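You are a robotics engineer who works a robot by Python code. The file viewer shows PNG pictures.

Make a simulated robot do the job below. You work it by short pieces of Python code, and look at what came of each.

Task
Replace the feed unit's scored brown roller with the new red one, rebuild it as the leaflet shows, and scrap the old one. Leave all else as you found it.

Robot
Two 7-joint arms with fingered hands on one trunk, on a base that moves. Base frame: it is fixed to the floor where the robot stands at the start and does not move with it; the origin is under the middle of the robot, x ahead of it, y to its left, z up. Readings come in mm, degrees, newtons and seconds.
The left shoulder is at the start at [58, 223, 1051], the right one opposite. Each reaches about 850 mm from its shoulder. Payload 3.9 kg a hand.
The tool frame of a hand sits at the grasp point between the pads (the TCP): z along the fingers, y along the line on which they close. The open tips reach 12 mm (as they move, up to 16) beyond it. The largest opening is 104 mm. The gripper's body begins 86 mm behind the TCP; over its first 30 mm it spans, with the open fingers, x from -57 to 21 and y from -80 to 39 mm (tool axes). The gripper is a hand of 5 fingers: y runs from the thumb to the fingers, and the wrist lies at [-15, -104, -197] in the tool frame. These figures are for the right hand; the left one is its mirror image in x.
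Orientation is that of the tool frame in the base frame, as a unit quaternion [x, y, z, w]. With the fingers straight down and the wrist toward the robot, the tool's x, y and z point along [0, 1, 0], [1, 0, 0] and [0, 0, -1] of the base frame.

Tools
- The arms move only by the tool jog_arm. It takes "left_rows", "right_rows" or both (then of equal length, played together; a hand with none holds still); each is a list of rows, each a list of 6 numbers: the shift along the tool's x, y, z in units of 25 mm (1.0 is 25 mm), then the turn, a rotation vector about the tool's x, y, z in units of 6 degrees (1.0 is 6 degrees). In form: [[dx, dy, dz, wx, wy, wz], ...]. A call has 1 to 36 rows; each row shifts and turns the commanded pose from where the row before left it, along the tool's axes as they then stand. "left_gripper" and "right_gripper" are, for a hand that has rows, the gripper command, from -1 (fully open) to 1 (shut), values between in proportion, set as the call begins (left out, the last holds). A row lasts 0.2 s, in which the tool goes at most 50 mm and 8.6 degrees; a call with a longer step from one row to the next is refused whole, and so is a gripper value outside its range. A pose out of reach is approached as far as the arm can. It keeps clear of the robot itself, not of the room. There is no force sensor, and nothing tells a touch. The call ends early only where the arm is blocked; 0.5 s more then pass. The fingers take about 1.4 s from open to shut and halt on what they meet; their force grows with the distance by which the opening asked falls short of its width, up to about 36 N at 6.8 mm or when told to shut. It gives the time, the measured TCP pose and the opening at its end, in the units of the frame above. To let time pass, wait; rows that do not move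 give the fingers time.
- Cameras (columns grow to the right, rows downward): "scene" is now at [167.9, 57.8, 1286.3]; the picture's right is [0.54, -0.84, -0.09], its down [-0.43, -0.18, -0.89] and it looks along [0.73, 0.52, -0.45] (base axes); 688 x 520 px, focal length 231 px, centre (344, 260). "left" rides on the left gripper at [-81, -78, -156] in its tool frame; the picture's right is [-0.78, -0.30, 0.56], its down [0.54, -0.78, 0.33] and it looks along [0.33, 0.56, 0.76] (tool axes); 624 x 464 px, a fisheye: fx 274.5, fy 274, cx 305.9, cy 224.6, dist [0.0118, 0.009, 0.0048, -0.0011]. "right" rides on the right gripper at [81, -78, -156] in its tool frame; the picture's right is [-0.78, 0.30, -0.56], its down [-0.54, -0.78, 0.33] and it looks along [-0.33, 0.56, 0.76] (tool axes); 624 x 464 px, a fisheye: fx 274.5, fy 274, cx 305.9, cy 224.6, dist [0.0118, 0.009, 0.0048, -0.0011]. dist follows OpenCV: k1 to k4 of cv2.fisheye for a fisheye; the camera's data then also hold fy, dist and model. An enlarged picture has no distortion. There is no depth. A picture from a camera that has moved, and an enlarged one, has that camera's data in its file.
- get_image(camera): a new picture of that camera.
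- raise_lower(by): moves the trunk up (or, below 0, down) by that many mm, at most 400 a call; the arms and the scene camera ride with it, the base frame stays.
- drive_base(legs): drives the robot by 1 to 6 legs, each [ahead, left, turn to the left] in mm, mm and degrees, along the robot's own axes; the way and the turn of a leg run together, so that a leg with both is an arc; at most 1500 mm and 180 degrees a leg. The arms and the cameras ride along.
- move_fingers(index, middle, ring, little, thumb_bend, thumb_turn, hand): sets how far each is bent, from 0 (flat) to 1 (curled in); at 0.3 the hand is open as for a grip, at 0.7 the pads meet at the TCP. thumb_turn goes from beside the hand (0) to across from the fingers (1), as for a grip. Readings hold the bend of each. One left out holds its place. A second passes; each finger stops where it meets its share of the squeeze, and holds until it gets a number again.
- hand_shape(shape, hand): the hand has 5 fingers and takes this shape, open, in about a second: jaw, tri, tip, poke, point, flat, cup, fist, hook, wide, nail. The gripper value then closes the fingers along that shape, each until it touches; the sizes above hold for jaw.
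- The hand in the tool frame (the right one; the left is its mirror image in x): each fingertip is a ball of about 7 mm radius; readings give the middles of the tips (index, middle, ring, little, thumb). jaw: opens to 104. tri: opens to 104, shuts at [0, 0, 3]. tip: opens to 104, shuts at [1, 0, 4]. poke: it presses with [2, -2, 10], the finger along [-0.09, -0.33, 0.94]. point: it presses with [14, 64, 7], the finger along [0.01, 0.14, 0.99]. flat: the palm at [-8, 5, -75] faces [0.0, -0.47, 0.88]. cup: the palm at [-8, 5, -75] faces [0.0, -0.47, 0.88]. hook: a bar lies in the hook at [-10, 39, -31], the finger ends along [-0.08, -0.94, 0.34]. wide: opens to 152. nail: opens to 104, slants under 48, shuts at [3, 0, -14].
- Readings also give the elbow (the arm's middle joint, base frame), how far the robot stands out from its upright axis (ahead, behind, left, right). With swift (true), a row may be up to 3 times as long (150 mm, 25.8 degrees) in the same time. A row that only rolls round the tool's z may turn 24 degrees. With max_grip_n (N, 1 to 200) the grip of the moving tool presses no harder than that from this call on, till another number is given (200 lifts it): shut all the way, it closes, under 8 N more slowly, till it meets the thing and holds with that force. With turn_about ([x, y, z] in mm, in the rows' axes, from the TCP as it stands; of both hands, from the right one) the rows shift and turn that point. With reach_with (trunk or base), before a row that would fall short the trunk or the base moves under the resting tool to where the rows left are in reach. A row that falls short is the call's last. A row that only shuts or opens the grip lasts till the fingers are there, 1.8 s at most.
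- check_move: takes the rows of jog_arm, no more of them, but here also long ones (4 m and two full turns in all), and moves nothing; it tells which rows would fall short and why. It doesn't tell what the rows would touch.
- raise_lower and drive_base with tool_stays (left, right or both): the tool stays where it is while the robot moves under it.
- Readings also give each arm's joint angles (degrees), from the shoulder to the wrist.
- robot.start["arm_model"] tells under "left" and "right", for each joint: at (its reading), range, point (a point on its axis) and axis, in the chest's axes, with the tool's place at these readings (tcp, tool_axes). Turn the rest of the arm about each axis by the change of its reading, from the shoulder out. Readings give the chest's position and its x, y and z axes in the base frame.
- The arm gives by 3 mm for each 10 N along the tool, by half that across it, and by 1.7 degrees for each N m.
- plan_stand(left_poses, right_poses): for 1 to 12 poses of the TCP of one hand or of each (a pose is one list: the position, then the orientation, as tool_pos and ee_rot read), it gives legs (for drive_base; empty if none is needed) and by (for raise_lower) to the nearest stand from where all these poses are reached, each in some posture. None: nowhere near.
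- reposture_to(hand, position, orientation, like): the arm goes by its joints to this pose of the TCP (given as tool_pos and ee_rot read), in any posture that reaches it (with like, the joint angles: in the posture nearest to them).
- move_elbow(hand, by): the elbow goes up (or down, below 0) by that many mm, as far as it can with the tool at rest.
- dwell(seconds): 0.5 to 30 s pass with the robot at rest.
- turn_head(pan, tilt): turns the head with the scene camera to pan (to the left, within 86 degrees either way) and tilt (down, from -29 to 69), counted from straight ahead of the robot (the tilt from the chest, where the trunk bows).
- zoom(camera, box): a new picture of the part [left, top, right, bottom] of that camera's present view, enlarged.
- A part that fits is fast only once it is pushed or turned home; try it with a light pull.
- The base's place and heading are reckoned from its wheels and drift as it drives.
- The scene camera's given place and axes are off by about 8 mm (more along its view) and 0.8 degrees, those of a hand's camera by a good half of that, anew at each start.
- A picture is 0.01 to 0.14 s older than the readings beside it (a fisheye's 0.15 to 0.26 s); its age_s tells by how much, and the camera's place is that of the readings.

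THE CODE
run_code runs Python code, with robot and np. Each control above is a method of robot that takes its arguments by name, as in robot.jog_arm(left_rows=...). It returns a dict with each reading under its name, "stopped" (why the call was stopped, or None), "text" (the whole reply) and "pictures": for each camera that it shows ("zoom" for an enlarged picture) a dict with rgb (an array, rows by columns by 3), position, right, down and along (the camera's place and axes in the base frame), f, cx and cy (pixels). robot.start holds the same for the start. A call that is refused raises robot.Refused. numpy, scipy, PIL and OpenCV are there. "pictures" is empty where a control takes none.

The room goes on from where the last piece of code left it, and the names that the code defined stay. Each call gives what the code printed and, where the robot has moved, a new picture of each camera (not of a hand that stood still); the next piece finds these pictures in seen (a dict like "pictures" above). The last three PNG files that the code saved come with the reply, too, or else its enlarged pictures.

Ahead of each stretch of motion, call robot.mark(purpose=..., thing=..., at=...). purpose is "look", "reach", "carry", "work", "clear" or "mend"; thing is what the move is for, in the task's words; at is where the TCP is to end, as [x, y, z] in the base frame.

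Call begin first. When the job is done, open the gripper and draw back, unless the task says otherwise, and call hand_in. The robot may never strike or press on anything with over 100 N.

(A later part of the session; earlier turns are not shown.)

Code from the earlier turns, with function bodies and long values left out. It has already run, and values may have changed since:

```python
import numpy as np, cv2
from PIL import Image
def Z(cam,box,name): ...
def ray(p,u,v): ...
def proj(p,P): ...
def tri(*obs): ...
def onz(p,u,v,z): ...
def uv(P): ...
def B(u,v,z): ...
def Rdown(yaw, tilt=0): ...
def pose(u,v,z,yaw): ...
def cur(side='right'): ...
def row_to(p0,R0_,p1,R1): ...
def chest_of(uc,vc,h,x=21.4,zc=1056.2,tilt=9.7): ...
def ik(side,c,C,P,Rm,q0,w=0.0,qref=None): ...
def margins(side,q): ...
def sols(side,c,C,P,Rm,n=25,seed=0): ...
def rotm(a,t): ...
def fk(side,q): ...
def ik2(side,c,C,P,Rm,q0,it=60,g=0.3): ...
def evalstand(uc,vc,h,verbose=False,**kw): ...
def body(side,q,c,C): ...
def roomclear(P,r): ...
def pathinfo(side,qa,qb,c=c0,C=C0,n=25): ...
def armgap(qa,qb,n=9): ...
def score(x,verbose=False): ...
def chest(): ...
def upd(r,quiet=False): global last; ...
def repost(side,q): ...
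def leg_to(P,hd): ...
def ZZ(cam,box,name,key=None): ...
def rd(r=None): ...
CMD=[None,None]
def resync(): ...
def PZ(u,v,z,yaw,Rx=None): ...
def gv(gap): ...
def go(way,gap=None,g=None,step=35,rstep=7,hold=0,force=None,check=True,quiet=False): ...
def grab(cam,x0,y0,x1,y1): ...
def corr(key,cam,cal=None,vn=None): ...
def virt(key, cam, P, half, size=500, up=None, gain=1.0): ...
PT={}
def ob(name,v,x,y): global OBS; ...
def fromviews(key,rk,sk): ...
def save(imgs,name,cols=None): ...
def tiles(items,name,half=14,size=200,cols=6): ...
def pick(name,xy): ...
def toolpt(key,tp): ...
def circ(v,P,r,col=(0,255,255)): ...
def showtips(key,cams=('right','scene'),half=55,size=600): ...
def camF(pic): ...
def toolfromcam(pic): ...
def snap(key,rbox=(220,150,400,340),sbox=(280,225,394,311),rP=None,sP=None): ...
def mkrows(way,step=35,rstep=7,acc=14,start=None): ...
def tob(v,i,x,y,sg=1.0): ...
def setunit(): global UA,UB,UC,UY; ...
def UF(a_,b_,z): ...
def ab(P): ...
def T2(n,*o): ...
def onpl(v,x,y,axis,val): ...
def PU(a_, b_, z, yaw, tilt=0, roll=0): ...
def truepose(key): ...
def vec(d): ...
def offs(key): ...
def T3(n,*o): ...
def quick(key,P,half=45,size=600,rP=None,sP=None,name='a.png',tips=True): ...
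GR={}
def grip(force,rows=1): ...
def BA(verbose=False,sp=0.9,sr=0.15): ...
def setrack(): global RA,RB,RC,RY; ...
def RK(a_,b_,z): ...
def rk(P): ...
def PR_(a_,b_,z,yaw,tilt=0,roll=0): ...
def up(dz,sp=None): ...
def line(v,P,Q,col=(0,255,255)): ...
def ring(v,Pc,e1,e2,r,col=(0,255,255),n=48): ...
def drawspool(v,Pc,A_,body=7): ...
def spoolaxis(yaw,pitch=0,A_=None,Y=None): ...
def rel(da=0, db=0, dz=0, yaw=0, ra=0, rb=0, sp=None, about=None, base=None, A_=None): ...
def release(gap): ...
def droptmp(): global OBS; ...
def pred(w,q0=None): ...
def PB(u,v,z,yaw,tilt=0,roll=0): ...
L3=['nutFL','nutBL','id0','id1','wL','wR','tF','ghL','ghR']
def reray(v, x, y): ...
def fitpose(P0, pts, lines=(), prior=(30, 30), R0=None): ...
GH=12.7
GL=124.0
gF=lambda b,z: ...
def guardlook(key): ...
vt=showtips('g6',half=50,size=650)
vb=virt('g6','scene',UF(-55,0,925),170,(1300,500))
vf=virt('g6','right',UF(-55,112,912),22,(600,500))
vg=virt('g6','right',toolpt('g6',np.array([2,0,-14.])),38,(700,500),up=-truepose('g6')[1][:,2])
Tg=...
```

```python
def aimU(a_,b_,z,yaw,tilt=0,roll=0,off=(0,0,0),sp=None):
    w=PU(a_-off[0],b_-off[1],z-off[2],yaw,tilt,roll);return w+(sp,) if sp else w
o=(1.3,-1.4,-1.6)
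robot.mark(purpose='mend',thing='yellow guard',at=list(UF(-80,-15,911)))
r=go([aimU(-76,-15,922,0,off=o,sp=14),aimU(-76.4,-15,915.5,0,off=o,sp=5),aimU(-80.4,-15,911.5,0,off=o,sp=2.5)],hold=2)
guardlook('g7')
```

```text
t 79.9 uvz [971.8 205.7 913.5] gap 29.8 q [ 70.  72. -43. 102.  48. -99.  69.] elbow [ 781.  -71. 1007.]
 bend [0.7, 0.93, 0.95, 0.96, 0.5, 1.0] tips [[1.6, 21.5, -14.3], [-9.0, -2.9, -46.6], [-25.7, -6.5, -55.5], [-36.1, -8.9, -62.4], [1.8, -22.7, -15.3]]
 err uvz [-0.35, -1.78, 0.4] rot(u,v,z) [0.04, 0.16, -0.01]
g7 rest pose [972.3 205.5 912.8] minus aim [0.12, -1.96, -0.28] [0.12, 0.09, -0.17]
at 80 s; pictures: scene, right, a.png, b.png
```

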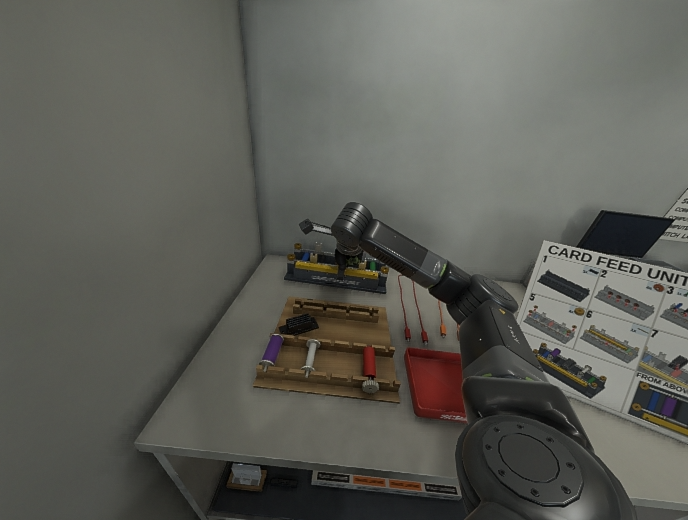

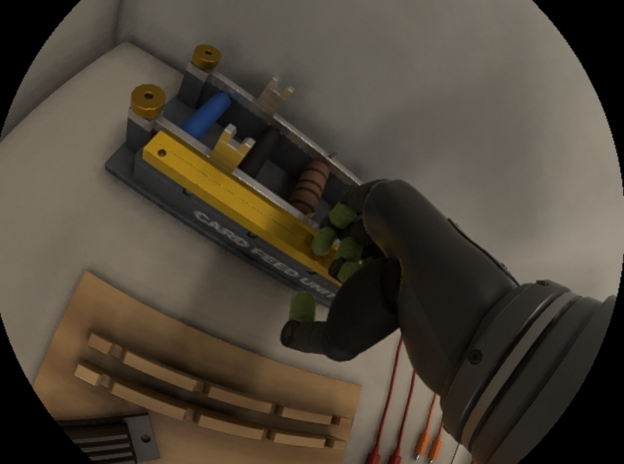

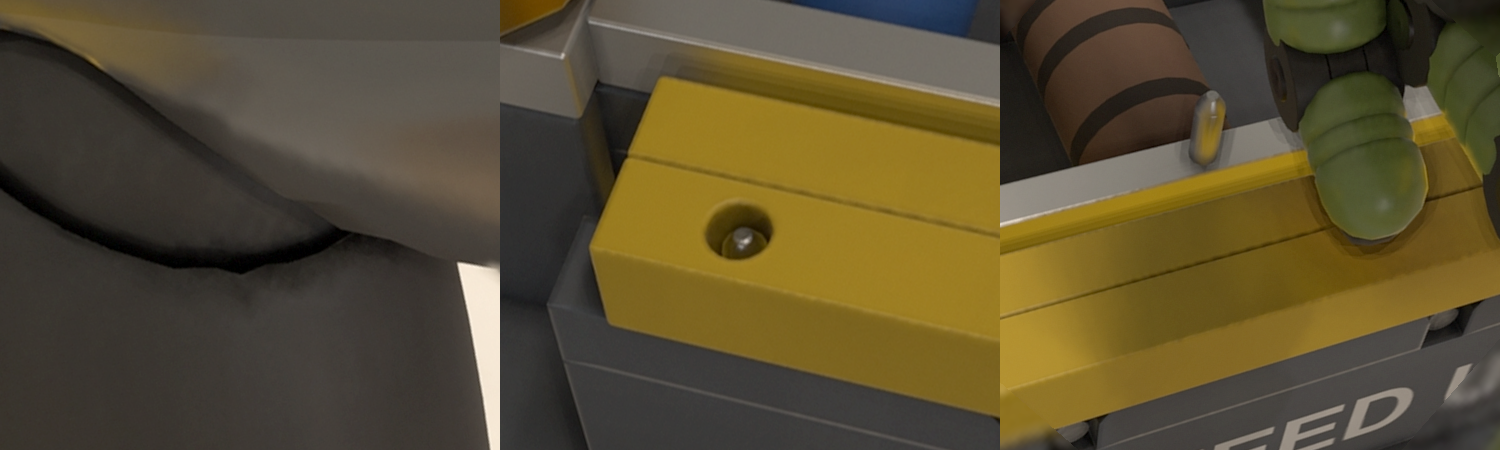

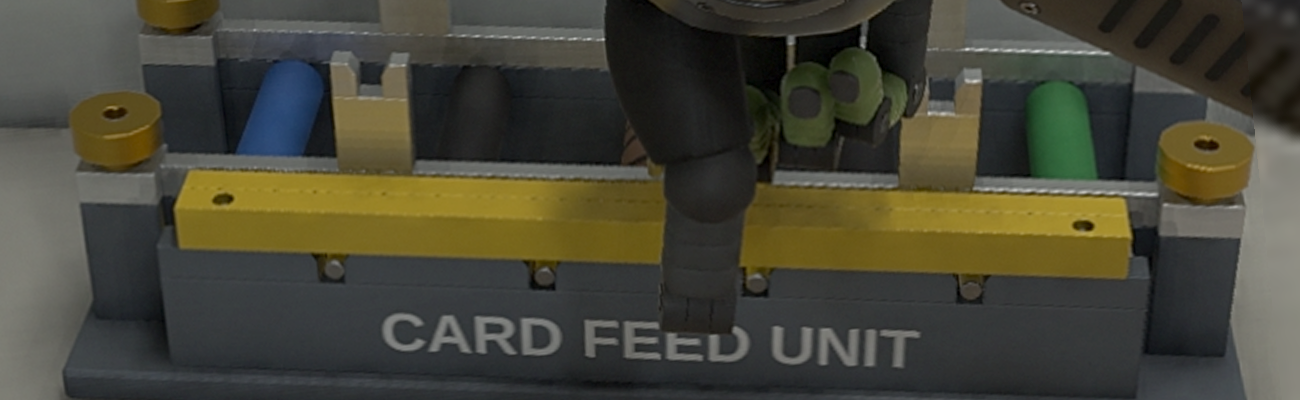

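```python
robot.mark(purpose='reach',thing='front right nut',at=list(UF(-38,-144.7,926)))
r=go([up(22,20),PU(-60,-45,965,0),PU(-38,-144,965,0)])
r=upd(robot.hand_shape(shape='tip',hand='right'));rd()
r=go([PU(-38.5,-144,944,0)+(8,)],gap=42,hold=4)
LN=['nutFL','nutBL','nutFR','nutBR','ghL','ghR','pinF','pinB','wR']
vs=quick('n0',UF(-38,-145,932),half=45,rP=[PT[n] for n in LN],sP=[])
vt=showtips('n0',half=45);save(vt,'a.png')
tiles([(n,'n0','right') for n in LN],'b.png',cols=9,size=150,half=9)
```

```text
t 82.5 uvz [1009.9   75.2  966.2] gap 29.8 q [ 68.  91. -39.  98.  62. -88.  54.] elbow [ 732. -161. 1062.]
 bend [0.7, 0.93, 0.95, 0.96, 0.5, 1.0] tips [[1.6, 21.5, -14.3], [-9.0, -2.9, -46.6], [-25.7, -6.5, -55.5], [-36.1, -8.9, -62.4], [1.8, -22.7, -15.3]]
 err uvz [0.28, 0.07, 1.2] rot(u,v,z) [0.04, 0.16, -0.01]
t 83.4 uvz [1009.9   75.4  966.1] gap 99.4 q [ 68.  91. -39.  98.  62. -88.  54.] elbow [ 728. -157. 1063.]
 bend [0.31, 0.93, 0.95, 0.96, 0.33, 0.97] tips [[-0.5, 58.5, 2.2], [-9.0, -2.9, -46.6], [-25.7, -6.5, -55.5], [-36.1, -8.9, -62.4], [0.9, -58.5, 2.3]]
t 85.3 uvz [1010.1   75.   944.1] gap 41.7 q [ 65.  93. -41.  99.  63. -84.  57.] elbow [ 726. -168. 1066.]
 bend [0.54, 0.93, 0.95, 0.96, 0.54, 1.0] tips [[0.0, 28.5, 3.6], [-9.3, -3.7, -46.0], [-25.7, -6.5, -55.5], [-35.7, -8.6, -62.5], [0.3, -29.1, 3.4]]
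 err uvz [1.02, -0.16, 0.1] rot(u,v,z) [0.04, 0.16, -0.01]
n0 rest pose [1009.6   74.8  943. ] minus aim [0.5, -0.33, -1.0] [0.15, 0.07, -0.22]
at 85 s; pictures: scene, right, a.png, b.png
```

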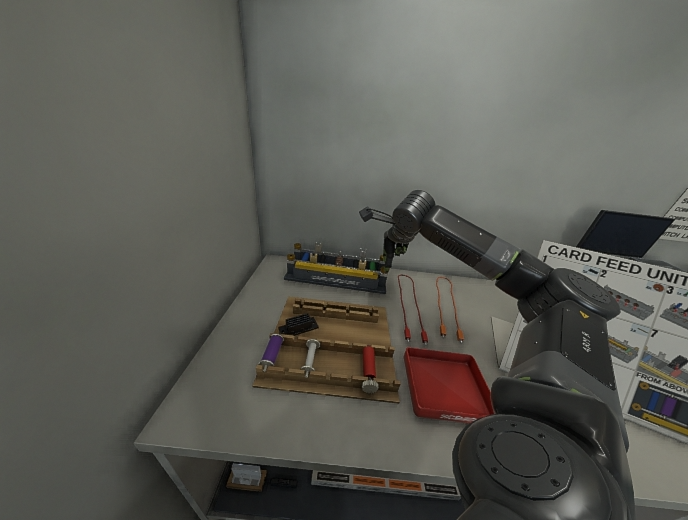

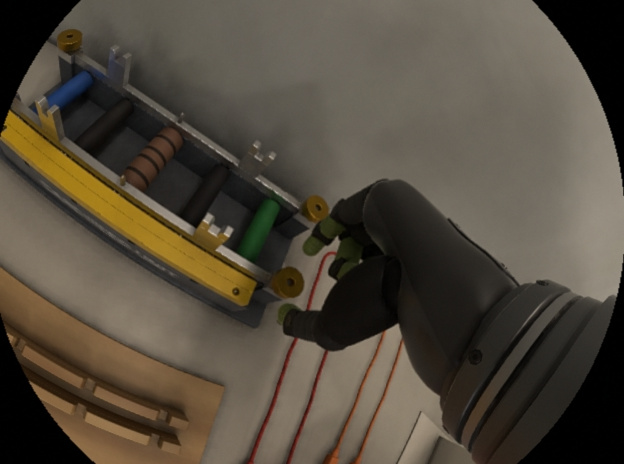

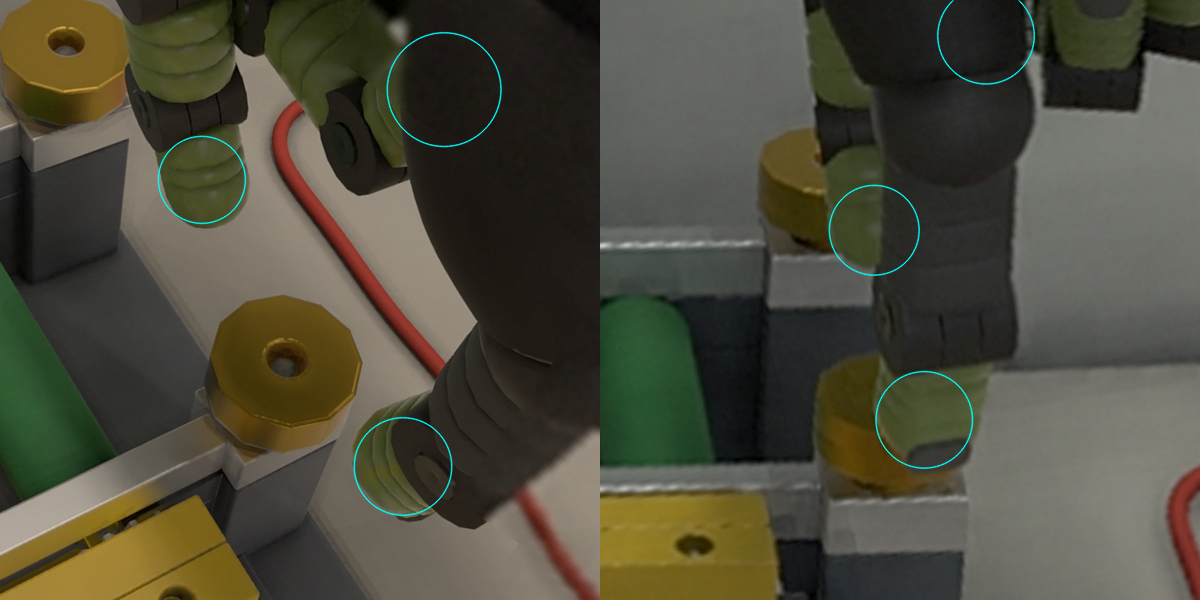

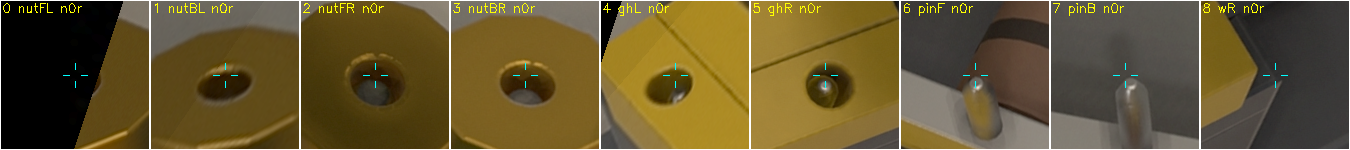

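```python
pick('b.png',[(225,83),(376,82),(528,82),(976,82),(1131,81),(1277,82)])
BA();d,_=offs('n0');nz=np.mean([PT[n][2] for n in ('nutFR','nutBR')]);print(nz,ab(PT['nutFR']))
NP={k:ab(PT['nut'+k]) for k in ('FR','FL','BL','BR')}
r=go([aimU(NP['FR'][0],NP['FR'][1],nz-1.7,0.1,off=d,sp=8)],hold=0)
grip(10);GR['FR']=(CMD[0].copy(),CMD[1].copy())
robot.mark(purpose='carry',thing='front right nut',at=list(RK(88,-120,868)))
r=go([up(5,2.5)],hold=2)
vs=quick('n1',UF(-38,-145,924),half=35)
```

```text
cost 61.0 right [2.21, 1.94, -3.84, 0.28, -0.19, 0.01] scene [-2.78, -1.34, -7.27, 0.03, -0.46, 0.74] worst [('railFL', 'w2', 'r', 0.49), ('railFL', 'p1', 'r', 0.43), ('wL', 'p2', 's', 0.37)]
unit centre [1054.4  217.1    0. ] yaw -2.77
n0 true [ -37.5 -144.2  943.8] true-aim [0.92, -0.19, -0.2] rot [0.16, 0.1, -0.19]
926.9445606223911 [ -38.  -144.7  926.9]
t 86.4 uvz [1008.9   75.1  925.5] gap 41.7 q [ 63.  94. -44. 100.  63. -80.  59.] elbow [ 725. -169. 1069.]
 bend [0.54, 0.93, 0.95, 0.96, 0.54, 1.0] tips [[0.0, 28.5, 3.6], [-9.3, -3.7, -46.0], [-25.7, -6.5, -55.5], [-35.9, -8.9, -62.4], [0.3, -29.1, 3.4]]
 err uvz [0.3, 0.42, 0.05] rot(u,v,z) [0.04, 0.16, -0.1]
t 88.2 uvz [1009.3   75.4  925.2] gap 19.4 q [ 63.  94. -44. 100.  63. -80.  59.] elbow [ 725. -169. 1069.]
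 bend [0.62, 0.96, 0.98, 1.0, 0.62, 1.0] tips [[0.1, 15.1, 3.1], [-9.2, -3.5, -51.6], [-24.4, -6.6, -60.0], [-35.7, -7.9, -65.6], [0.0, -18.0, 3.0]]
t 89.4 uvz [1010.1   76.2  926.7] gap 18.4 q [ 63.  94. -43. 100.  63. -81.  59.] elbow [ 725. -169. 1069.]
 bend [0.62, 1.0, 1.0, 1.0, 0.62, 1.0] tips [[-0.6, 16.6, 3.1], [-8.7, -1.5, -57.9], [-24.3, -3.8, -65.4], [-38.0, -6.0, -70.1], [0.9, -16.9, 3.3]]
 err uvz [1.52, 1.54, -3.75] rot(u,v,z) [0.01, 0.41, -0.0]
n1 rest pose [1009.4   76.   927.3] minus aim [0.82, 1.27, -3.12] [0.05, 0.22, -0.22]
at 89 s; pictures: scene, right, a.png
```

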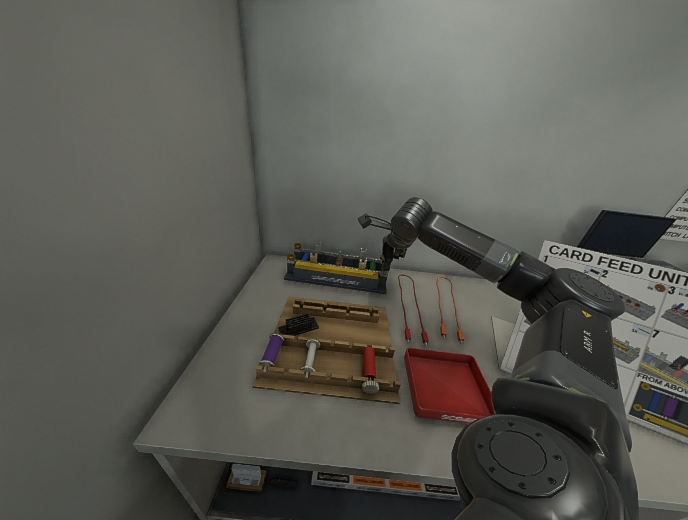

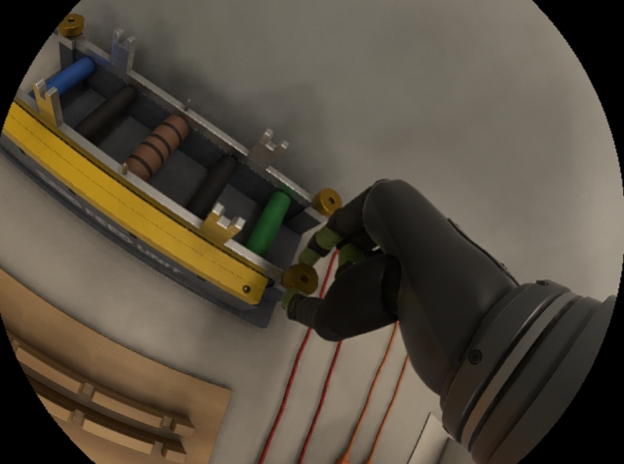

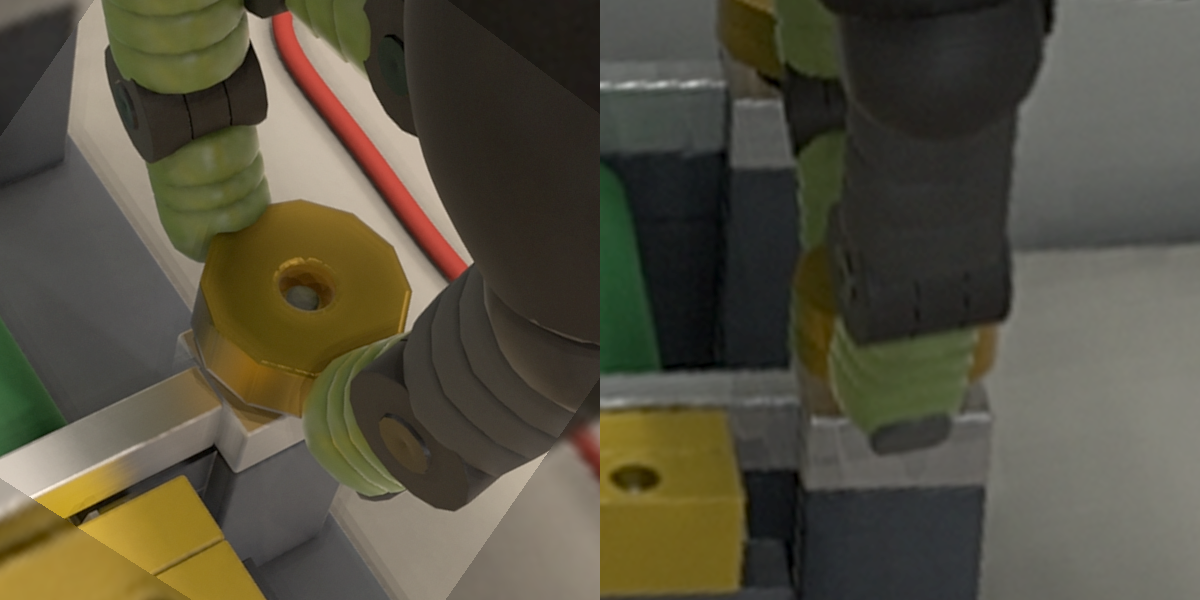

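```python
snap('n1',rbox=None,sbox=(280,225,394,311),rP=[PT[n] for n in LN])
tiles([(n,'n1','right') for n in LN]+[(n,'n1','scene') for n in ['nutFL','nutBL','id0','id3','wL','wR','tF','tT','pinF']],'b.png',cols=9,size=150,half=9)
z=robot.zoom(camera='scene',box=[520,295,620,370])['pictures']['zoom'];Image.fromarray(z['rgb']).save('a.png')
save([virt(k,'scene',UF(-45,-135,890),45,500) for k in ('g7','n0','n1')],'c.png')
```

```text
n1 rest pose [1009.4   76.   927.3] minus aim [0.82, 1.27, -3.12] [0.05, 0.22, -0.22]
at 89 s; pictures: b.png, a.png, c.png
```

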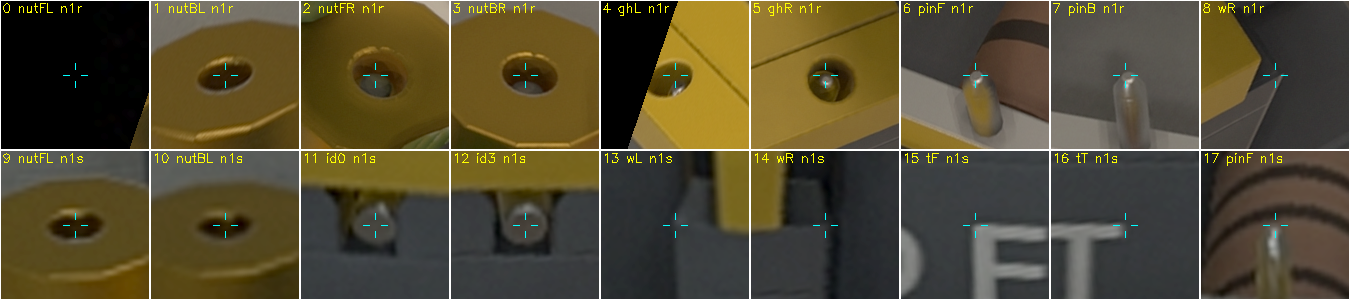

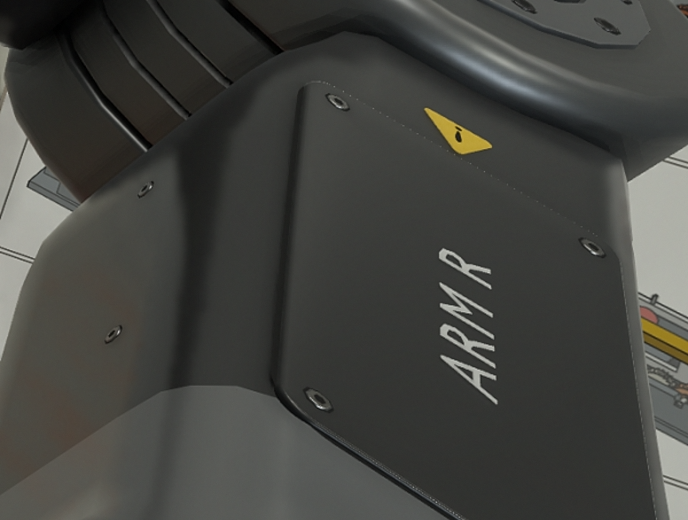

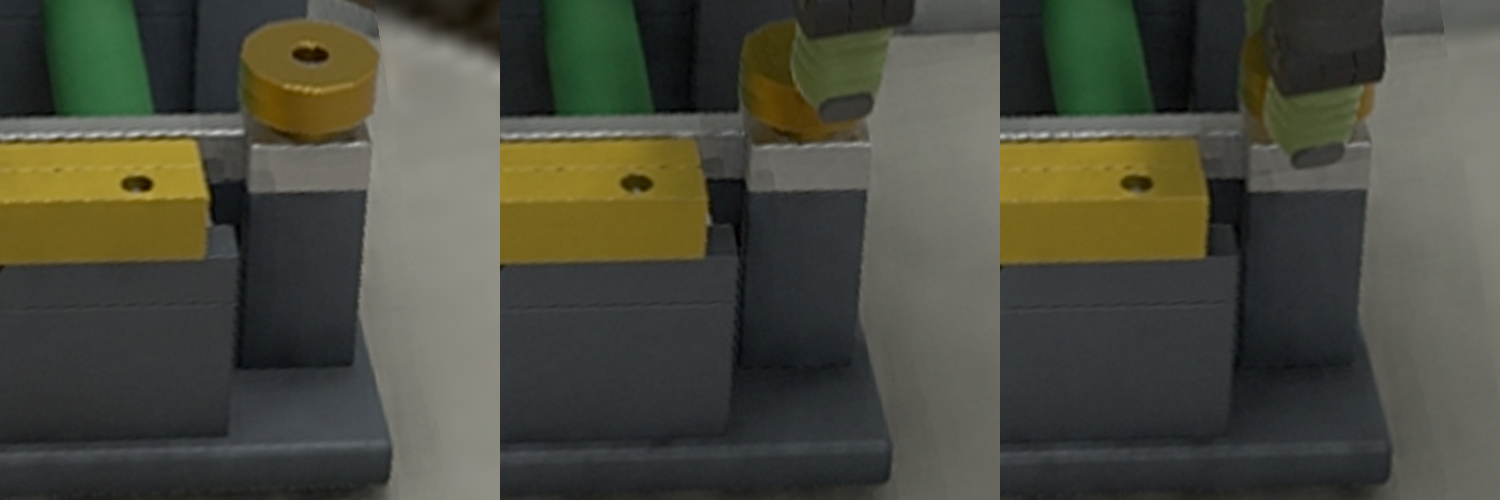

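```python
robot.mark(purpose='work',thing='front right nut',at=list(UF(-38,-144.7,926)))
r=go([rel(0,0,-4.5,0,sp=3)],g=1,force=18,quiet=True)
r=go([rel(0,0,0.3,45)],rstep=7,hold=2)
vs=quick('n2',UF(-38,-145,924),half=30,rP=[PT[n] for n in LN])
def topview(key,P,half=22,size=500,cam='right'):
    # picture laid onto the level plane through P: up is +a, left is +b
    v=virt(key,cam,P,half*1.6,900);xs,ys=np.meshgrid(np.arange(size)-size/2,np.arange(size)-size/2)
    W=P-np.outer(xs.ravel()*2*half/size,UB)-np.outer(ys.ravel()*2*half/size,UA)
    q=proj(v,W).reshape(size,size,2).astype(np.float32);return cv2.remap(v['rgb'],q[...,0],q[...,1],cv2.INTER_CUBIC)
save([topview(k,PT['nutFR']) for k in ('n0','n1','n2')],'b.png')
```

```text
t 92.4 uvz [1008.8   75.2  925.4] gap 16.5 q [ 68. 100. -51.  90.  96. -61.  -1.] elbow [ 702. -186. 1081.]
 bend [0.63, 1.0, 1.0, 1.0, 0.63, 1.0] tips [[0.9, 16.0, 3.5], [-8.7, -1.5, -57.9], [-24.3, -3.8, -65.4], [-38.0, -6.0, -70.1], [0.9, -15.7, 3.9]]
 err uvz [0.25, 0.55, -0.85] rot(u,v,z) [0.23, 0.12, 0.07]
n2 rest pose [1006.1   75.8  925.6] minus aim [-2.43, 1.08, -0.64] [0.24, 0.29, -0.13]
at 92 s; pictures: scene, right, a.png, b.png
```

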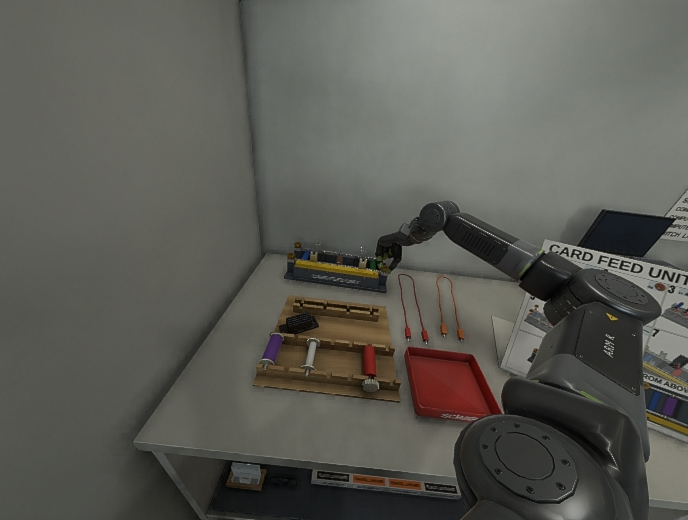

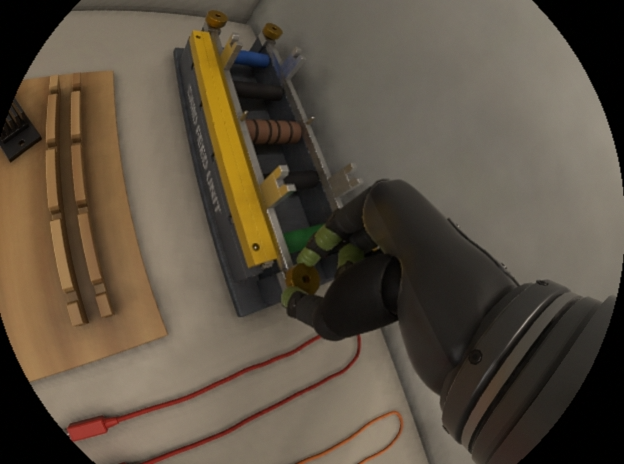

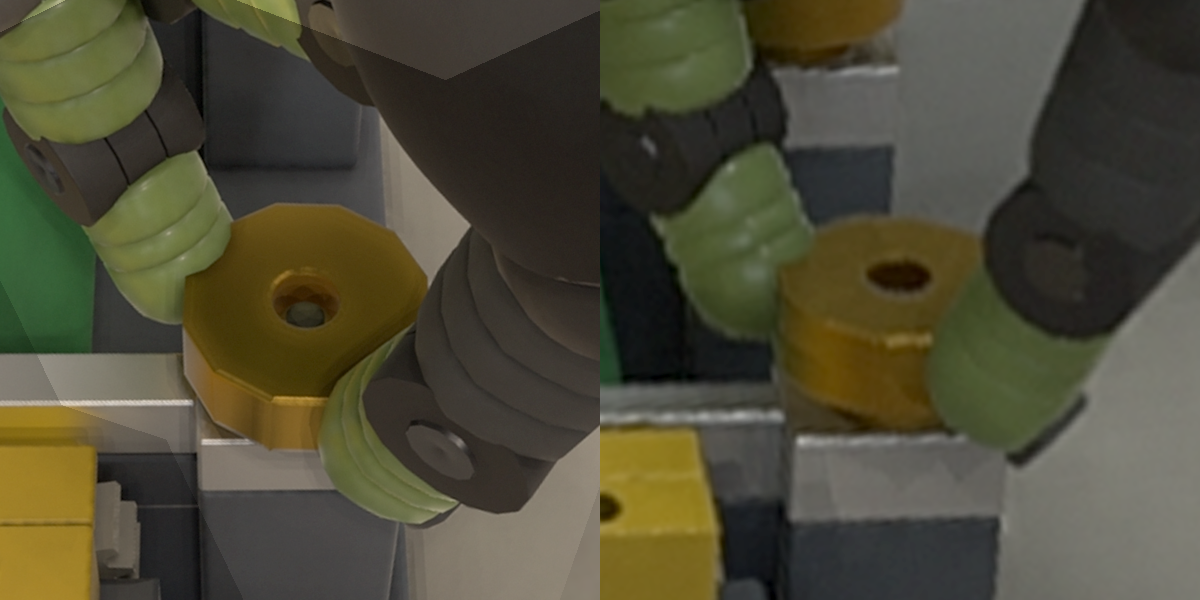

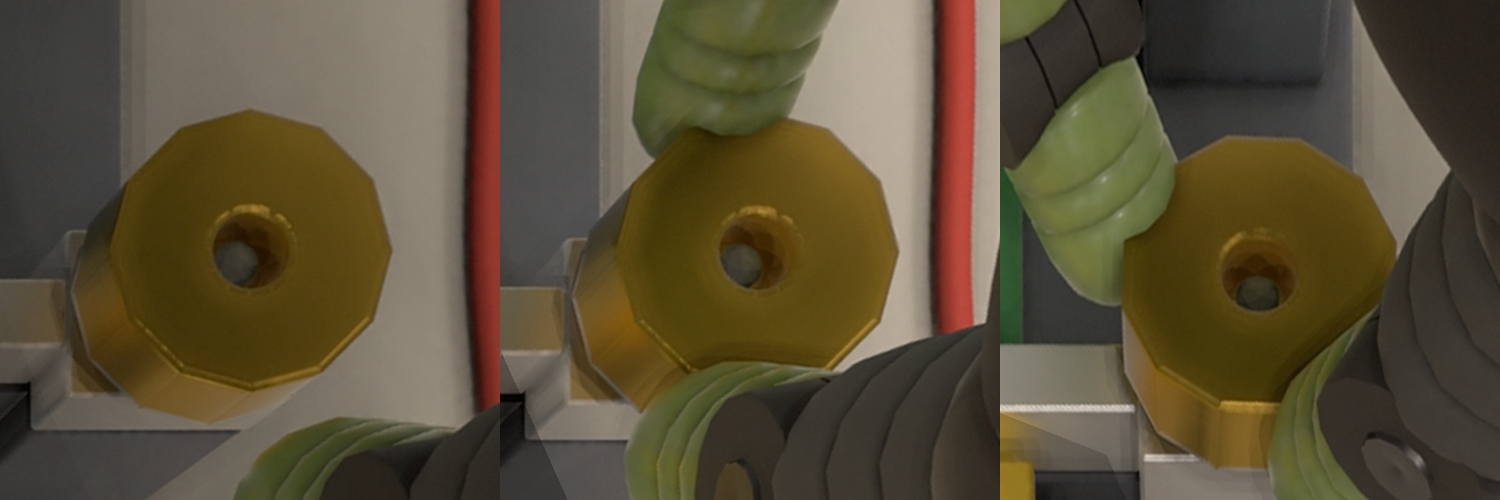

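```python
L4=['nutFL','nutBL','nutFR','nutBR','pinF','pinB','wR','tF','tT']
snap('n2',rbox=None,sbox=(280,225,394,311),rP=[PT[n] for n in L4],sP=[PT['nutFR']])
tiles([(n,'n2',c) for c in ('right','scene') for n in L4],'b.png',cols=9,size=150,half=9)
save([virt(k,'scene',UF(-38,-144.7,918),20,600) for k in ('g6','n2')],'a.png')
```

```text
n2 rest pose [1006.1   75.8  925.6] minus aim [-2.43, 1.08, -0.64] [0.24, 0.29, -0.13]
at 92 s; pictures: b.png, a.png
```

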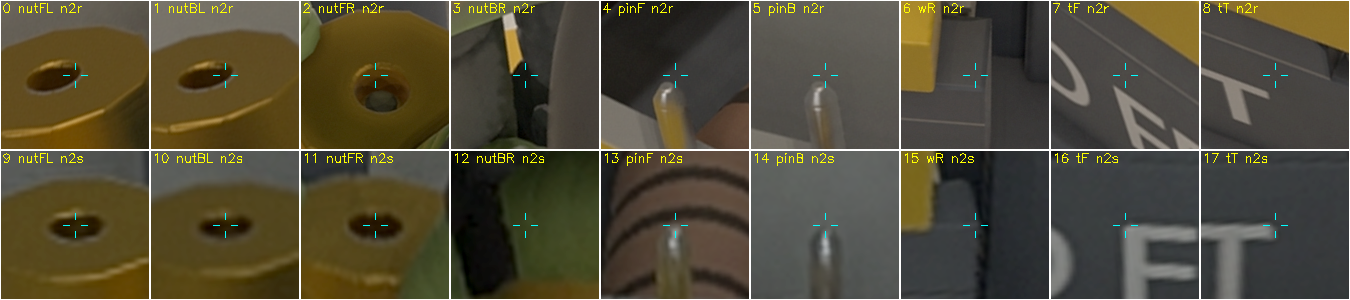

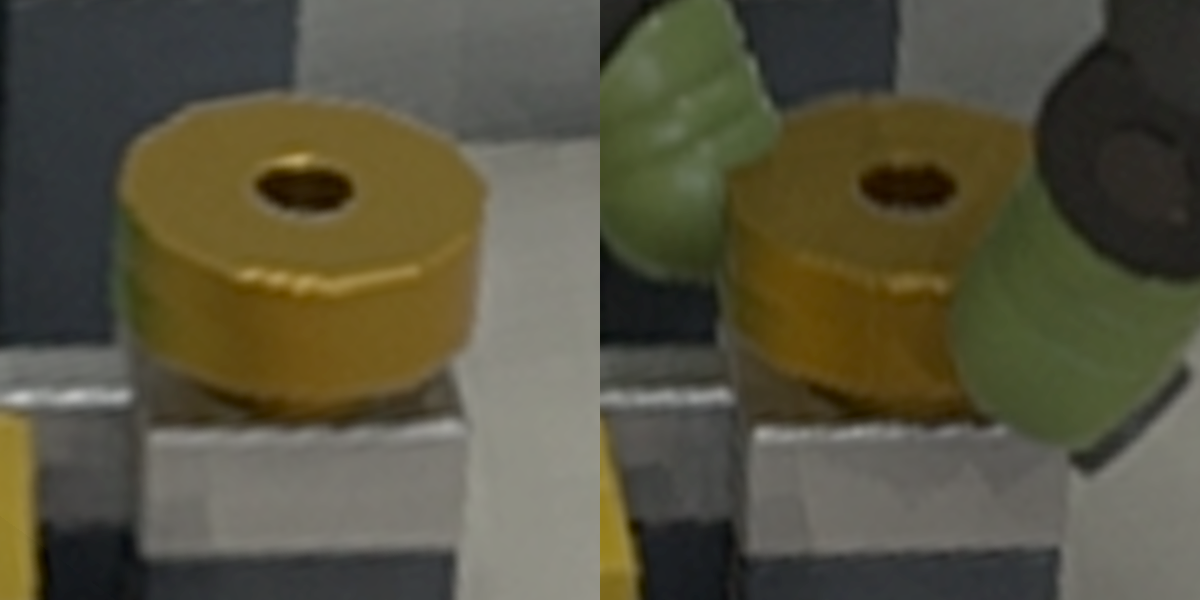

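```python
r=go([rel(0,0,7,0,sp=1.6)],g=1,force=25,hold=2)
snap('n3',rbox=None,sbox=(280,225,394,311),rP=[PT['nutFR']],sP=[PT['nutFR']])
save([virt('n3','scene',UF(-38,-144.7,918),24,500),virt('n3','right',UF(-38,-144.7,922),28,500),virt('n3','scene',UF(-45,-135,890),45,500)],'a.png')
```

```text
t 93.9 uvz [1006.5   76.7  926.4] gap 14.2 q [ 68.  99. -50.  90.  96. -62.  -1.] elbow [ 702. -189. 1083.]
 bend [0.64, 1.0, 1.0, 1.0, 0.63, 1.0] tips [[0.3, 14.7, 3.9], [-8.0, -1.6, -59.2], [-24.3, -3.8, -65.4], [-38.0, -6.0, -70.1], [0.9, -15.7, 3.9]]
 err uvz [-2.06, 2.04, -6.85] rot(u,v,z) [0.08, 0.51, 0.18]
n3 rest pose [1007.1   77.5  926.9] minus aim [-1.42, 2.85, -6.4] [0.04, 0.59, 0.01]
at 94 s; pictures: scene, a.png
```

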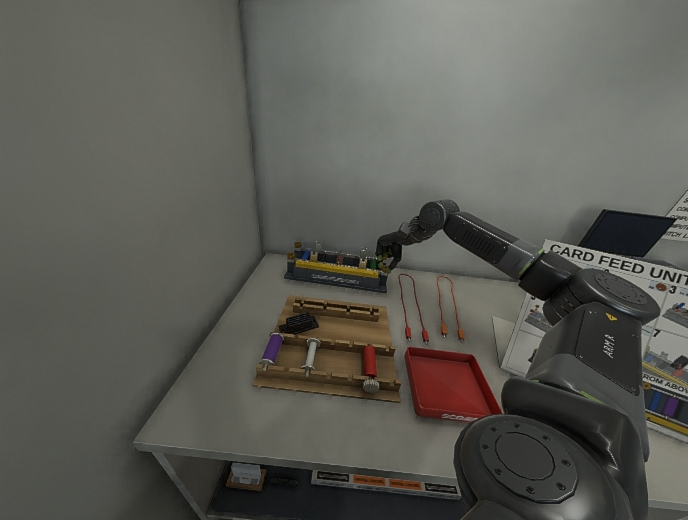

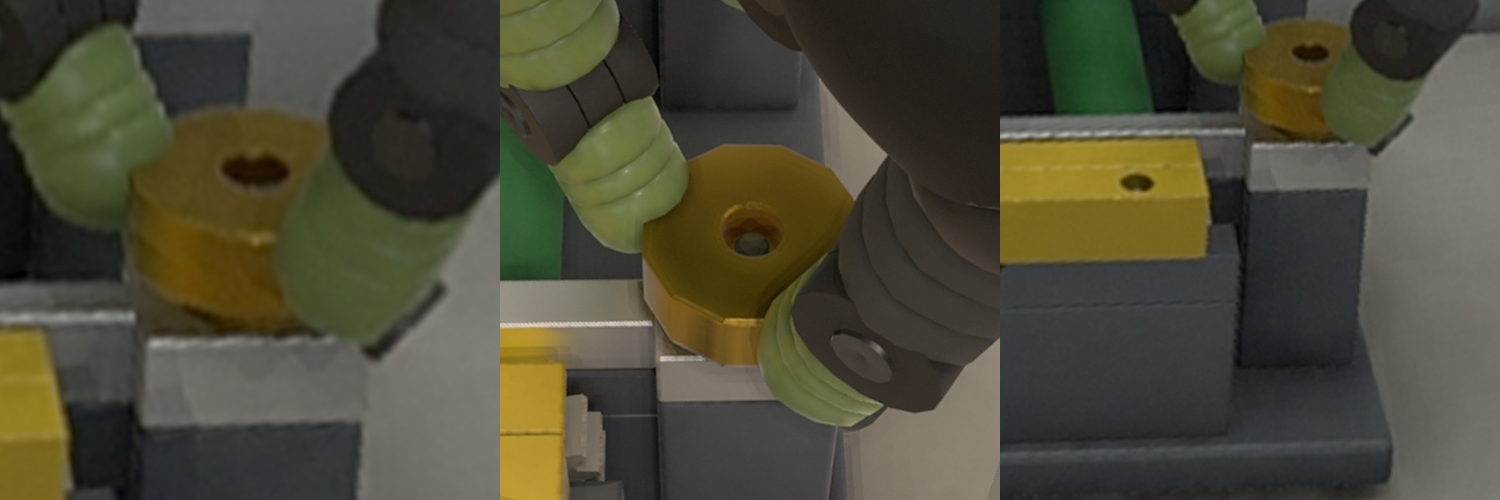

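```python
r=go([rel(0,0,-6.8,0,sp=4)],g=1,force=14,quiet=True)
r=go([rel(0,0,0.3,55)],rstep=8,hold=2)
snap('n4',rbox=None,sbox=(280,225,394,311),rP=[PT[n] for n in L4],sP=[PT['nutFR']])
save([virt(k,'scene',UF(-38,-144.7,918),20,600) for k in ('g6','n4')],'a.png')
save([topview(k,PT['nutFR']) for k in ('n2','n4')]+[virt('n4','right',UF(-38,-144.7,922),28,500)],'b.png')
```

```text
t 97.4 uvz [1006.1   74.   927.4] gap 16.1 q [ 76.  81. -45.  58. 111. -95. -68.] elbow [ 757. -115. 1043.]
 bend [0.64, 1.0, 1.0, 1.0, 0.63, 1.0] tips [[0.0, 14.0, 4.3], [-8.2, -2.1, -58.0], [-24.3, -3.8, -65.4], [-38.0, -6.0, -70.1], [2.7, -16.6, 3.2]]
 err uvz [-2.44, -0.73, 0.65] rot(u,v,z) [0.14, 0.21, 0.02]
n4 rest pose [1005.4   74.6  926.3] minus aim [-3.15, -0.09, -0.5] [0.05, 0.27, -0.18]
at 97 s; pictures: scene, right, a.png, b.png
```

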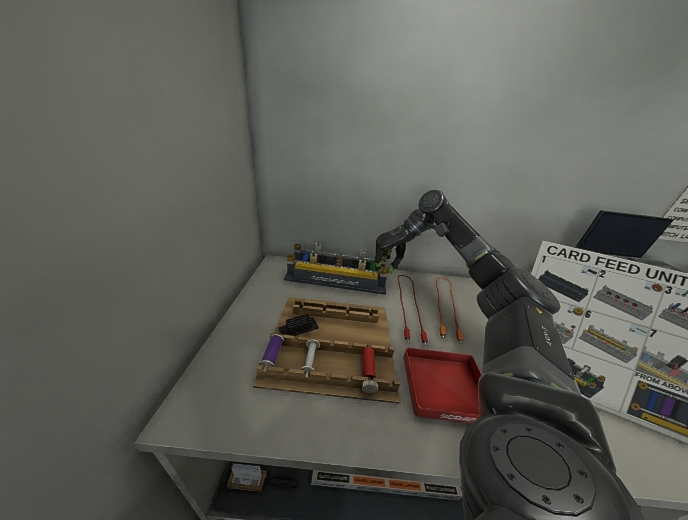

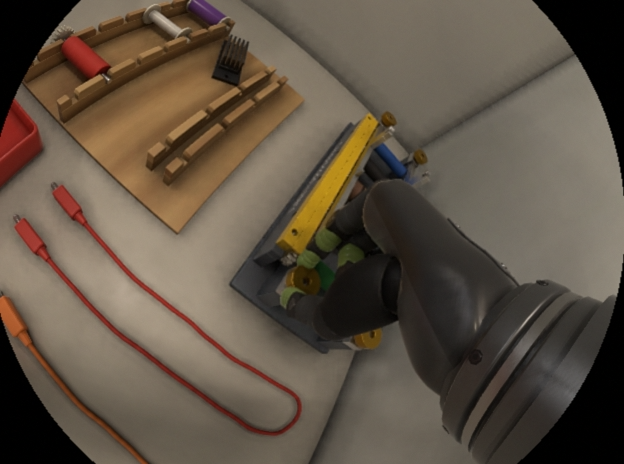

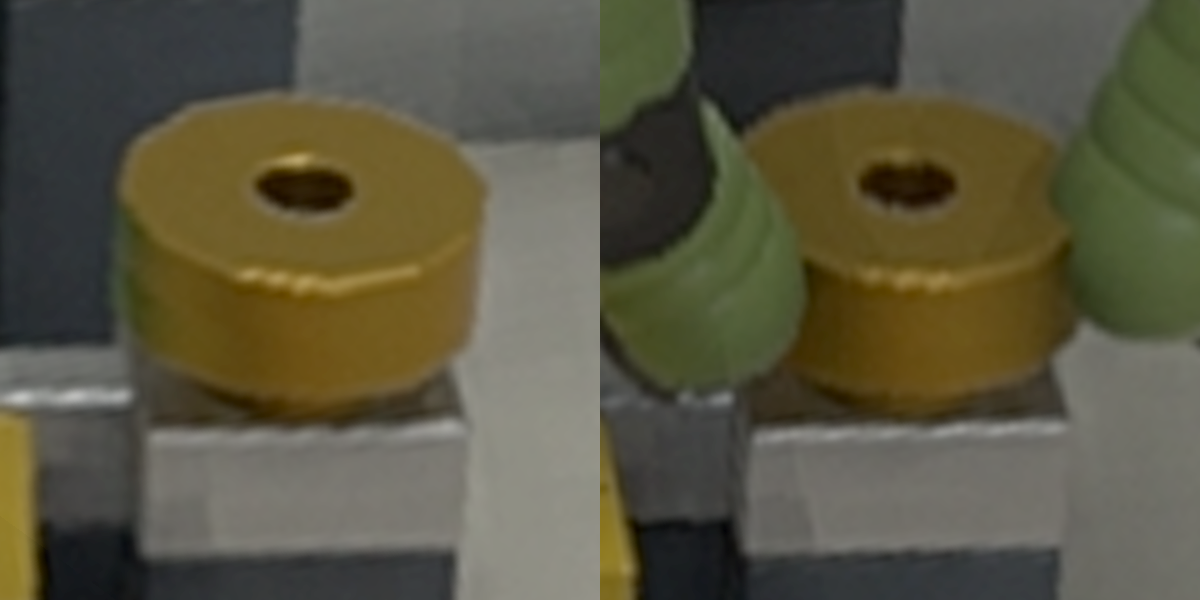

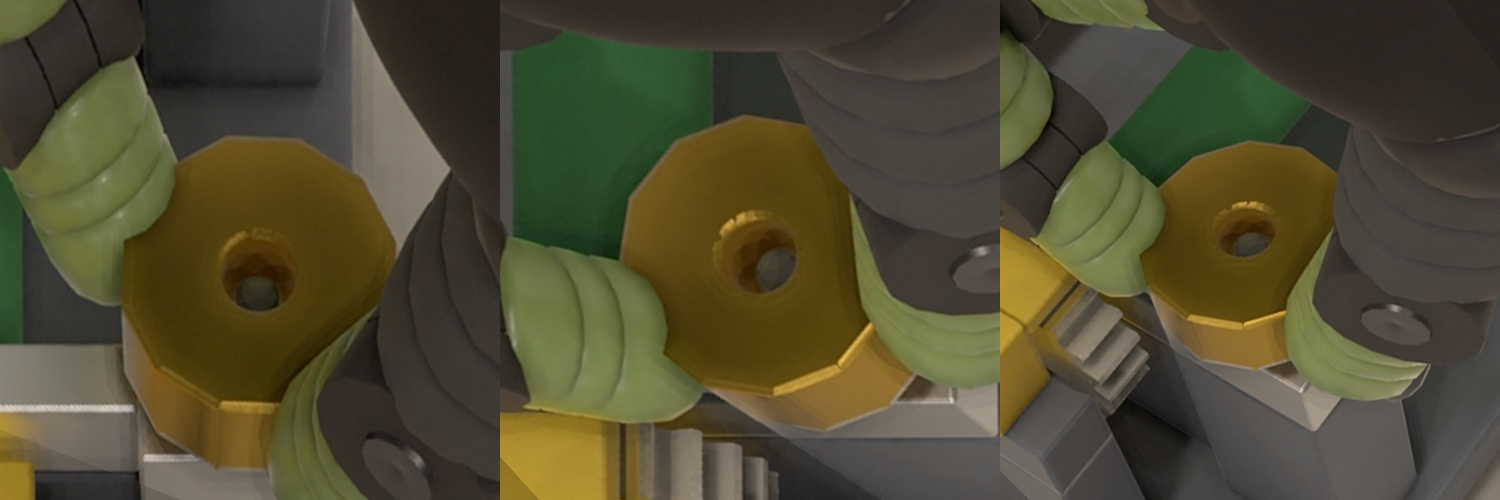

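```python
r=go([rel(-1.5,0,4,0,sp=2.5)],hold=2)
snap('n5',rbox=None,sbox=(280,225,394,311),rP=[PT['nutFR']],sP=[PT['nutFR']])
save([virt(k,'scene',UF(-38,-144.7,918),20,500) for k in ('g6','n4','n5')],'a.png')
```

```text
t 98.4 uvz [1006.2   72.8  927.1] gap 16.3 q [ 76.  81. -45.  58. 110. -95. -68.] elbow [ 757. -115. 1043.]
 bend [0.64, 1.0, 1.0, 1.0, 0.63, 1.0] tips [[0.0, 14.0, 4.3], [-8.2, -2.1, -58.0], [-24.3, -3.8, -65.4], [-38.0, -6.0, -70.1], [0.8, -16.6, 2.5]]
 err uvz [-0.86, -1.92, -3.65] rot(u,v,z) [-0.05, 0.47, -0.09]
n5 rest pose [1005.9   75.1  927.9] minus aim [-1.14, 0.33, -2.8] [-0.04, 0.41, -0.16]
at 98 s; pictures: scene, a.png
```

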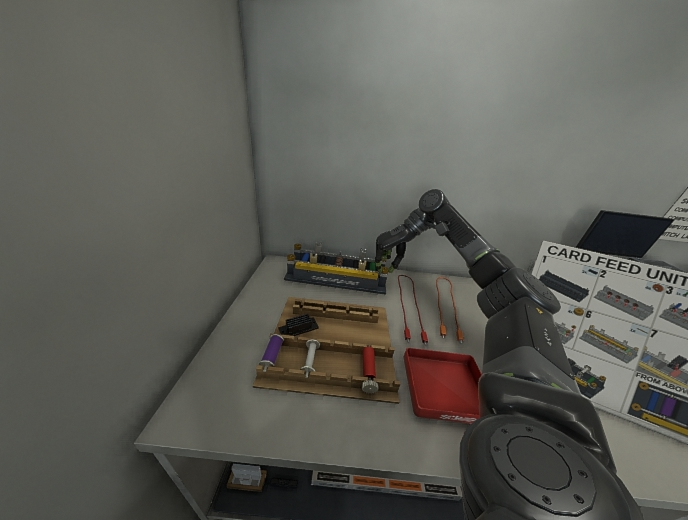

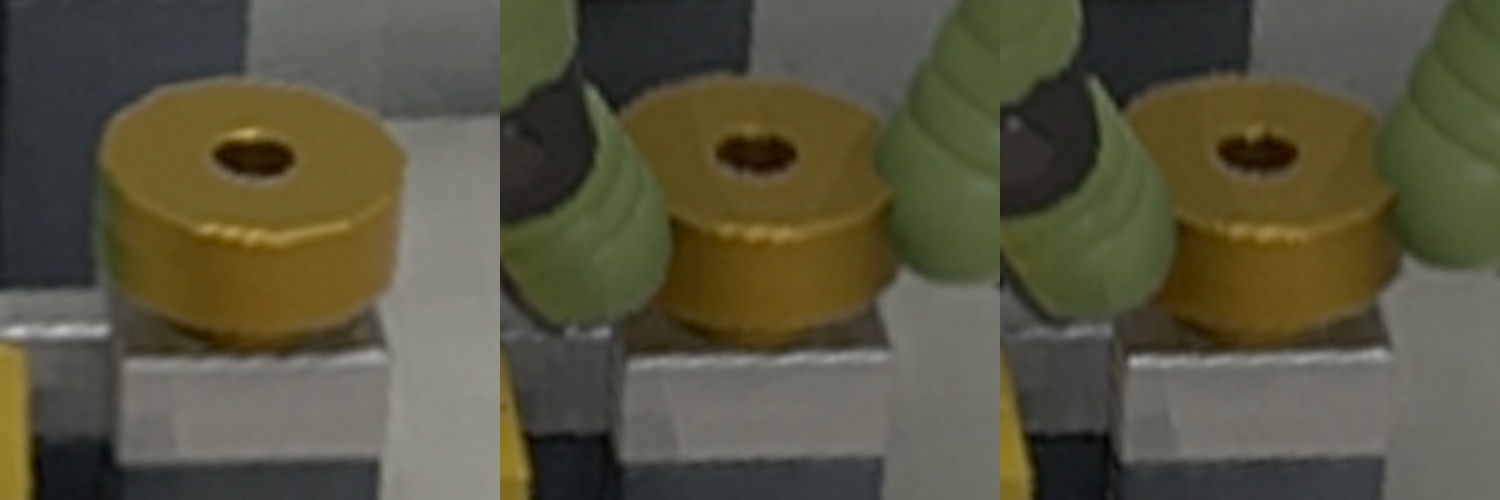

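```python
def nutrise(key,nut='FR',show=False):
    P=UF(*NP[nut][:2],918);v=virt(key,'scene',P,20,600);g=v['rgb'].astype(float)
    c=proj(v,UF(*NP[nut]))[0];x,y=int(c[0]),int(c[1])
    w=g[y-45:y+45,x-75:x+75,0];thr=np.median(w)*0.62;m=np.clip(thr-w,0,None);m=np.minimum(m,thr*0.3)
    hy=(m.sum(1)*np.arange(90)).sum()/m.sum()+y-45;hx=(m.sum(0)*np.arange(150)).sum()/m.sum()+x-75
    e=proj(v,UF(NP[nut][0]-8,NP[nut][1],903.3))[0];ex,ey=int(e[0]),int(e[1])
    pr=g[ey-25:ey+25,ex-70:ex+70].mean((1,2));d=-np.diff(pr);d=np.clip(d-0.3*d.max(),0,None);ye=(d*np.arange(49)).sum()/d.sum()+ey-24.5
    return round((ye-hy)/15/0.87,3),round((hx-ex)/15,2)
for k in ('p1','p2','w1','g6','g7','n2','n3','n4','n5'):print(k,nutrise(k))
vh=[virt(k,'right',PT['nutFR'],6,400) for k in ('p2','w1','n0','n2','n4','n5')];save(vh,'a.png',cols=3)
```

```text
p1 (np.float64(27.758), np.float64(0.33))
p2 (np.float64(27.819), np.float64(0.37))
w1 (np.float64(27.803), np.float64(0.46))
g6 (np.float64(27.755), np.float64(0.1))
g7 (np.float64(27.832), np.float64(0.28))
n2 (np.float64(27.804), np.float64(0.36))
n3 (np.float64(27.836), np.float64(0.38))
n4 (np.float64(27.953), np.float64(0.32))
n5 (np.float64(27.93), np.float64(0.34))
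at 98 s; pictures: a.png
```

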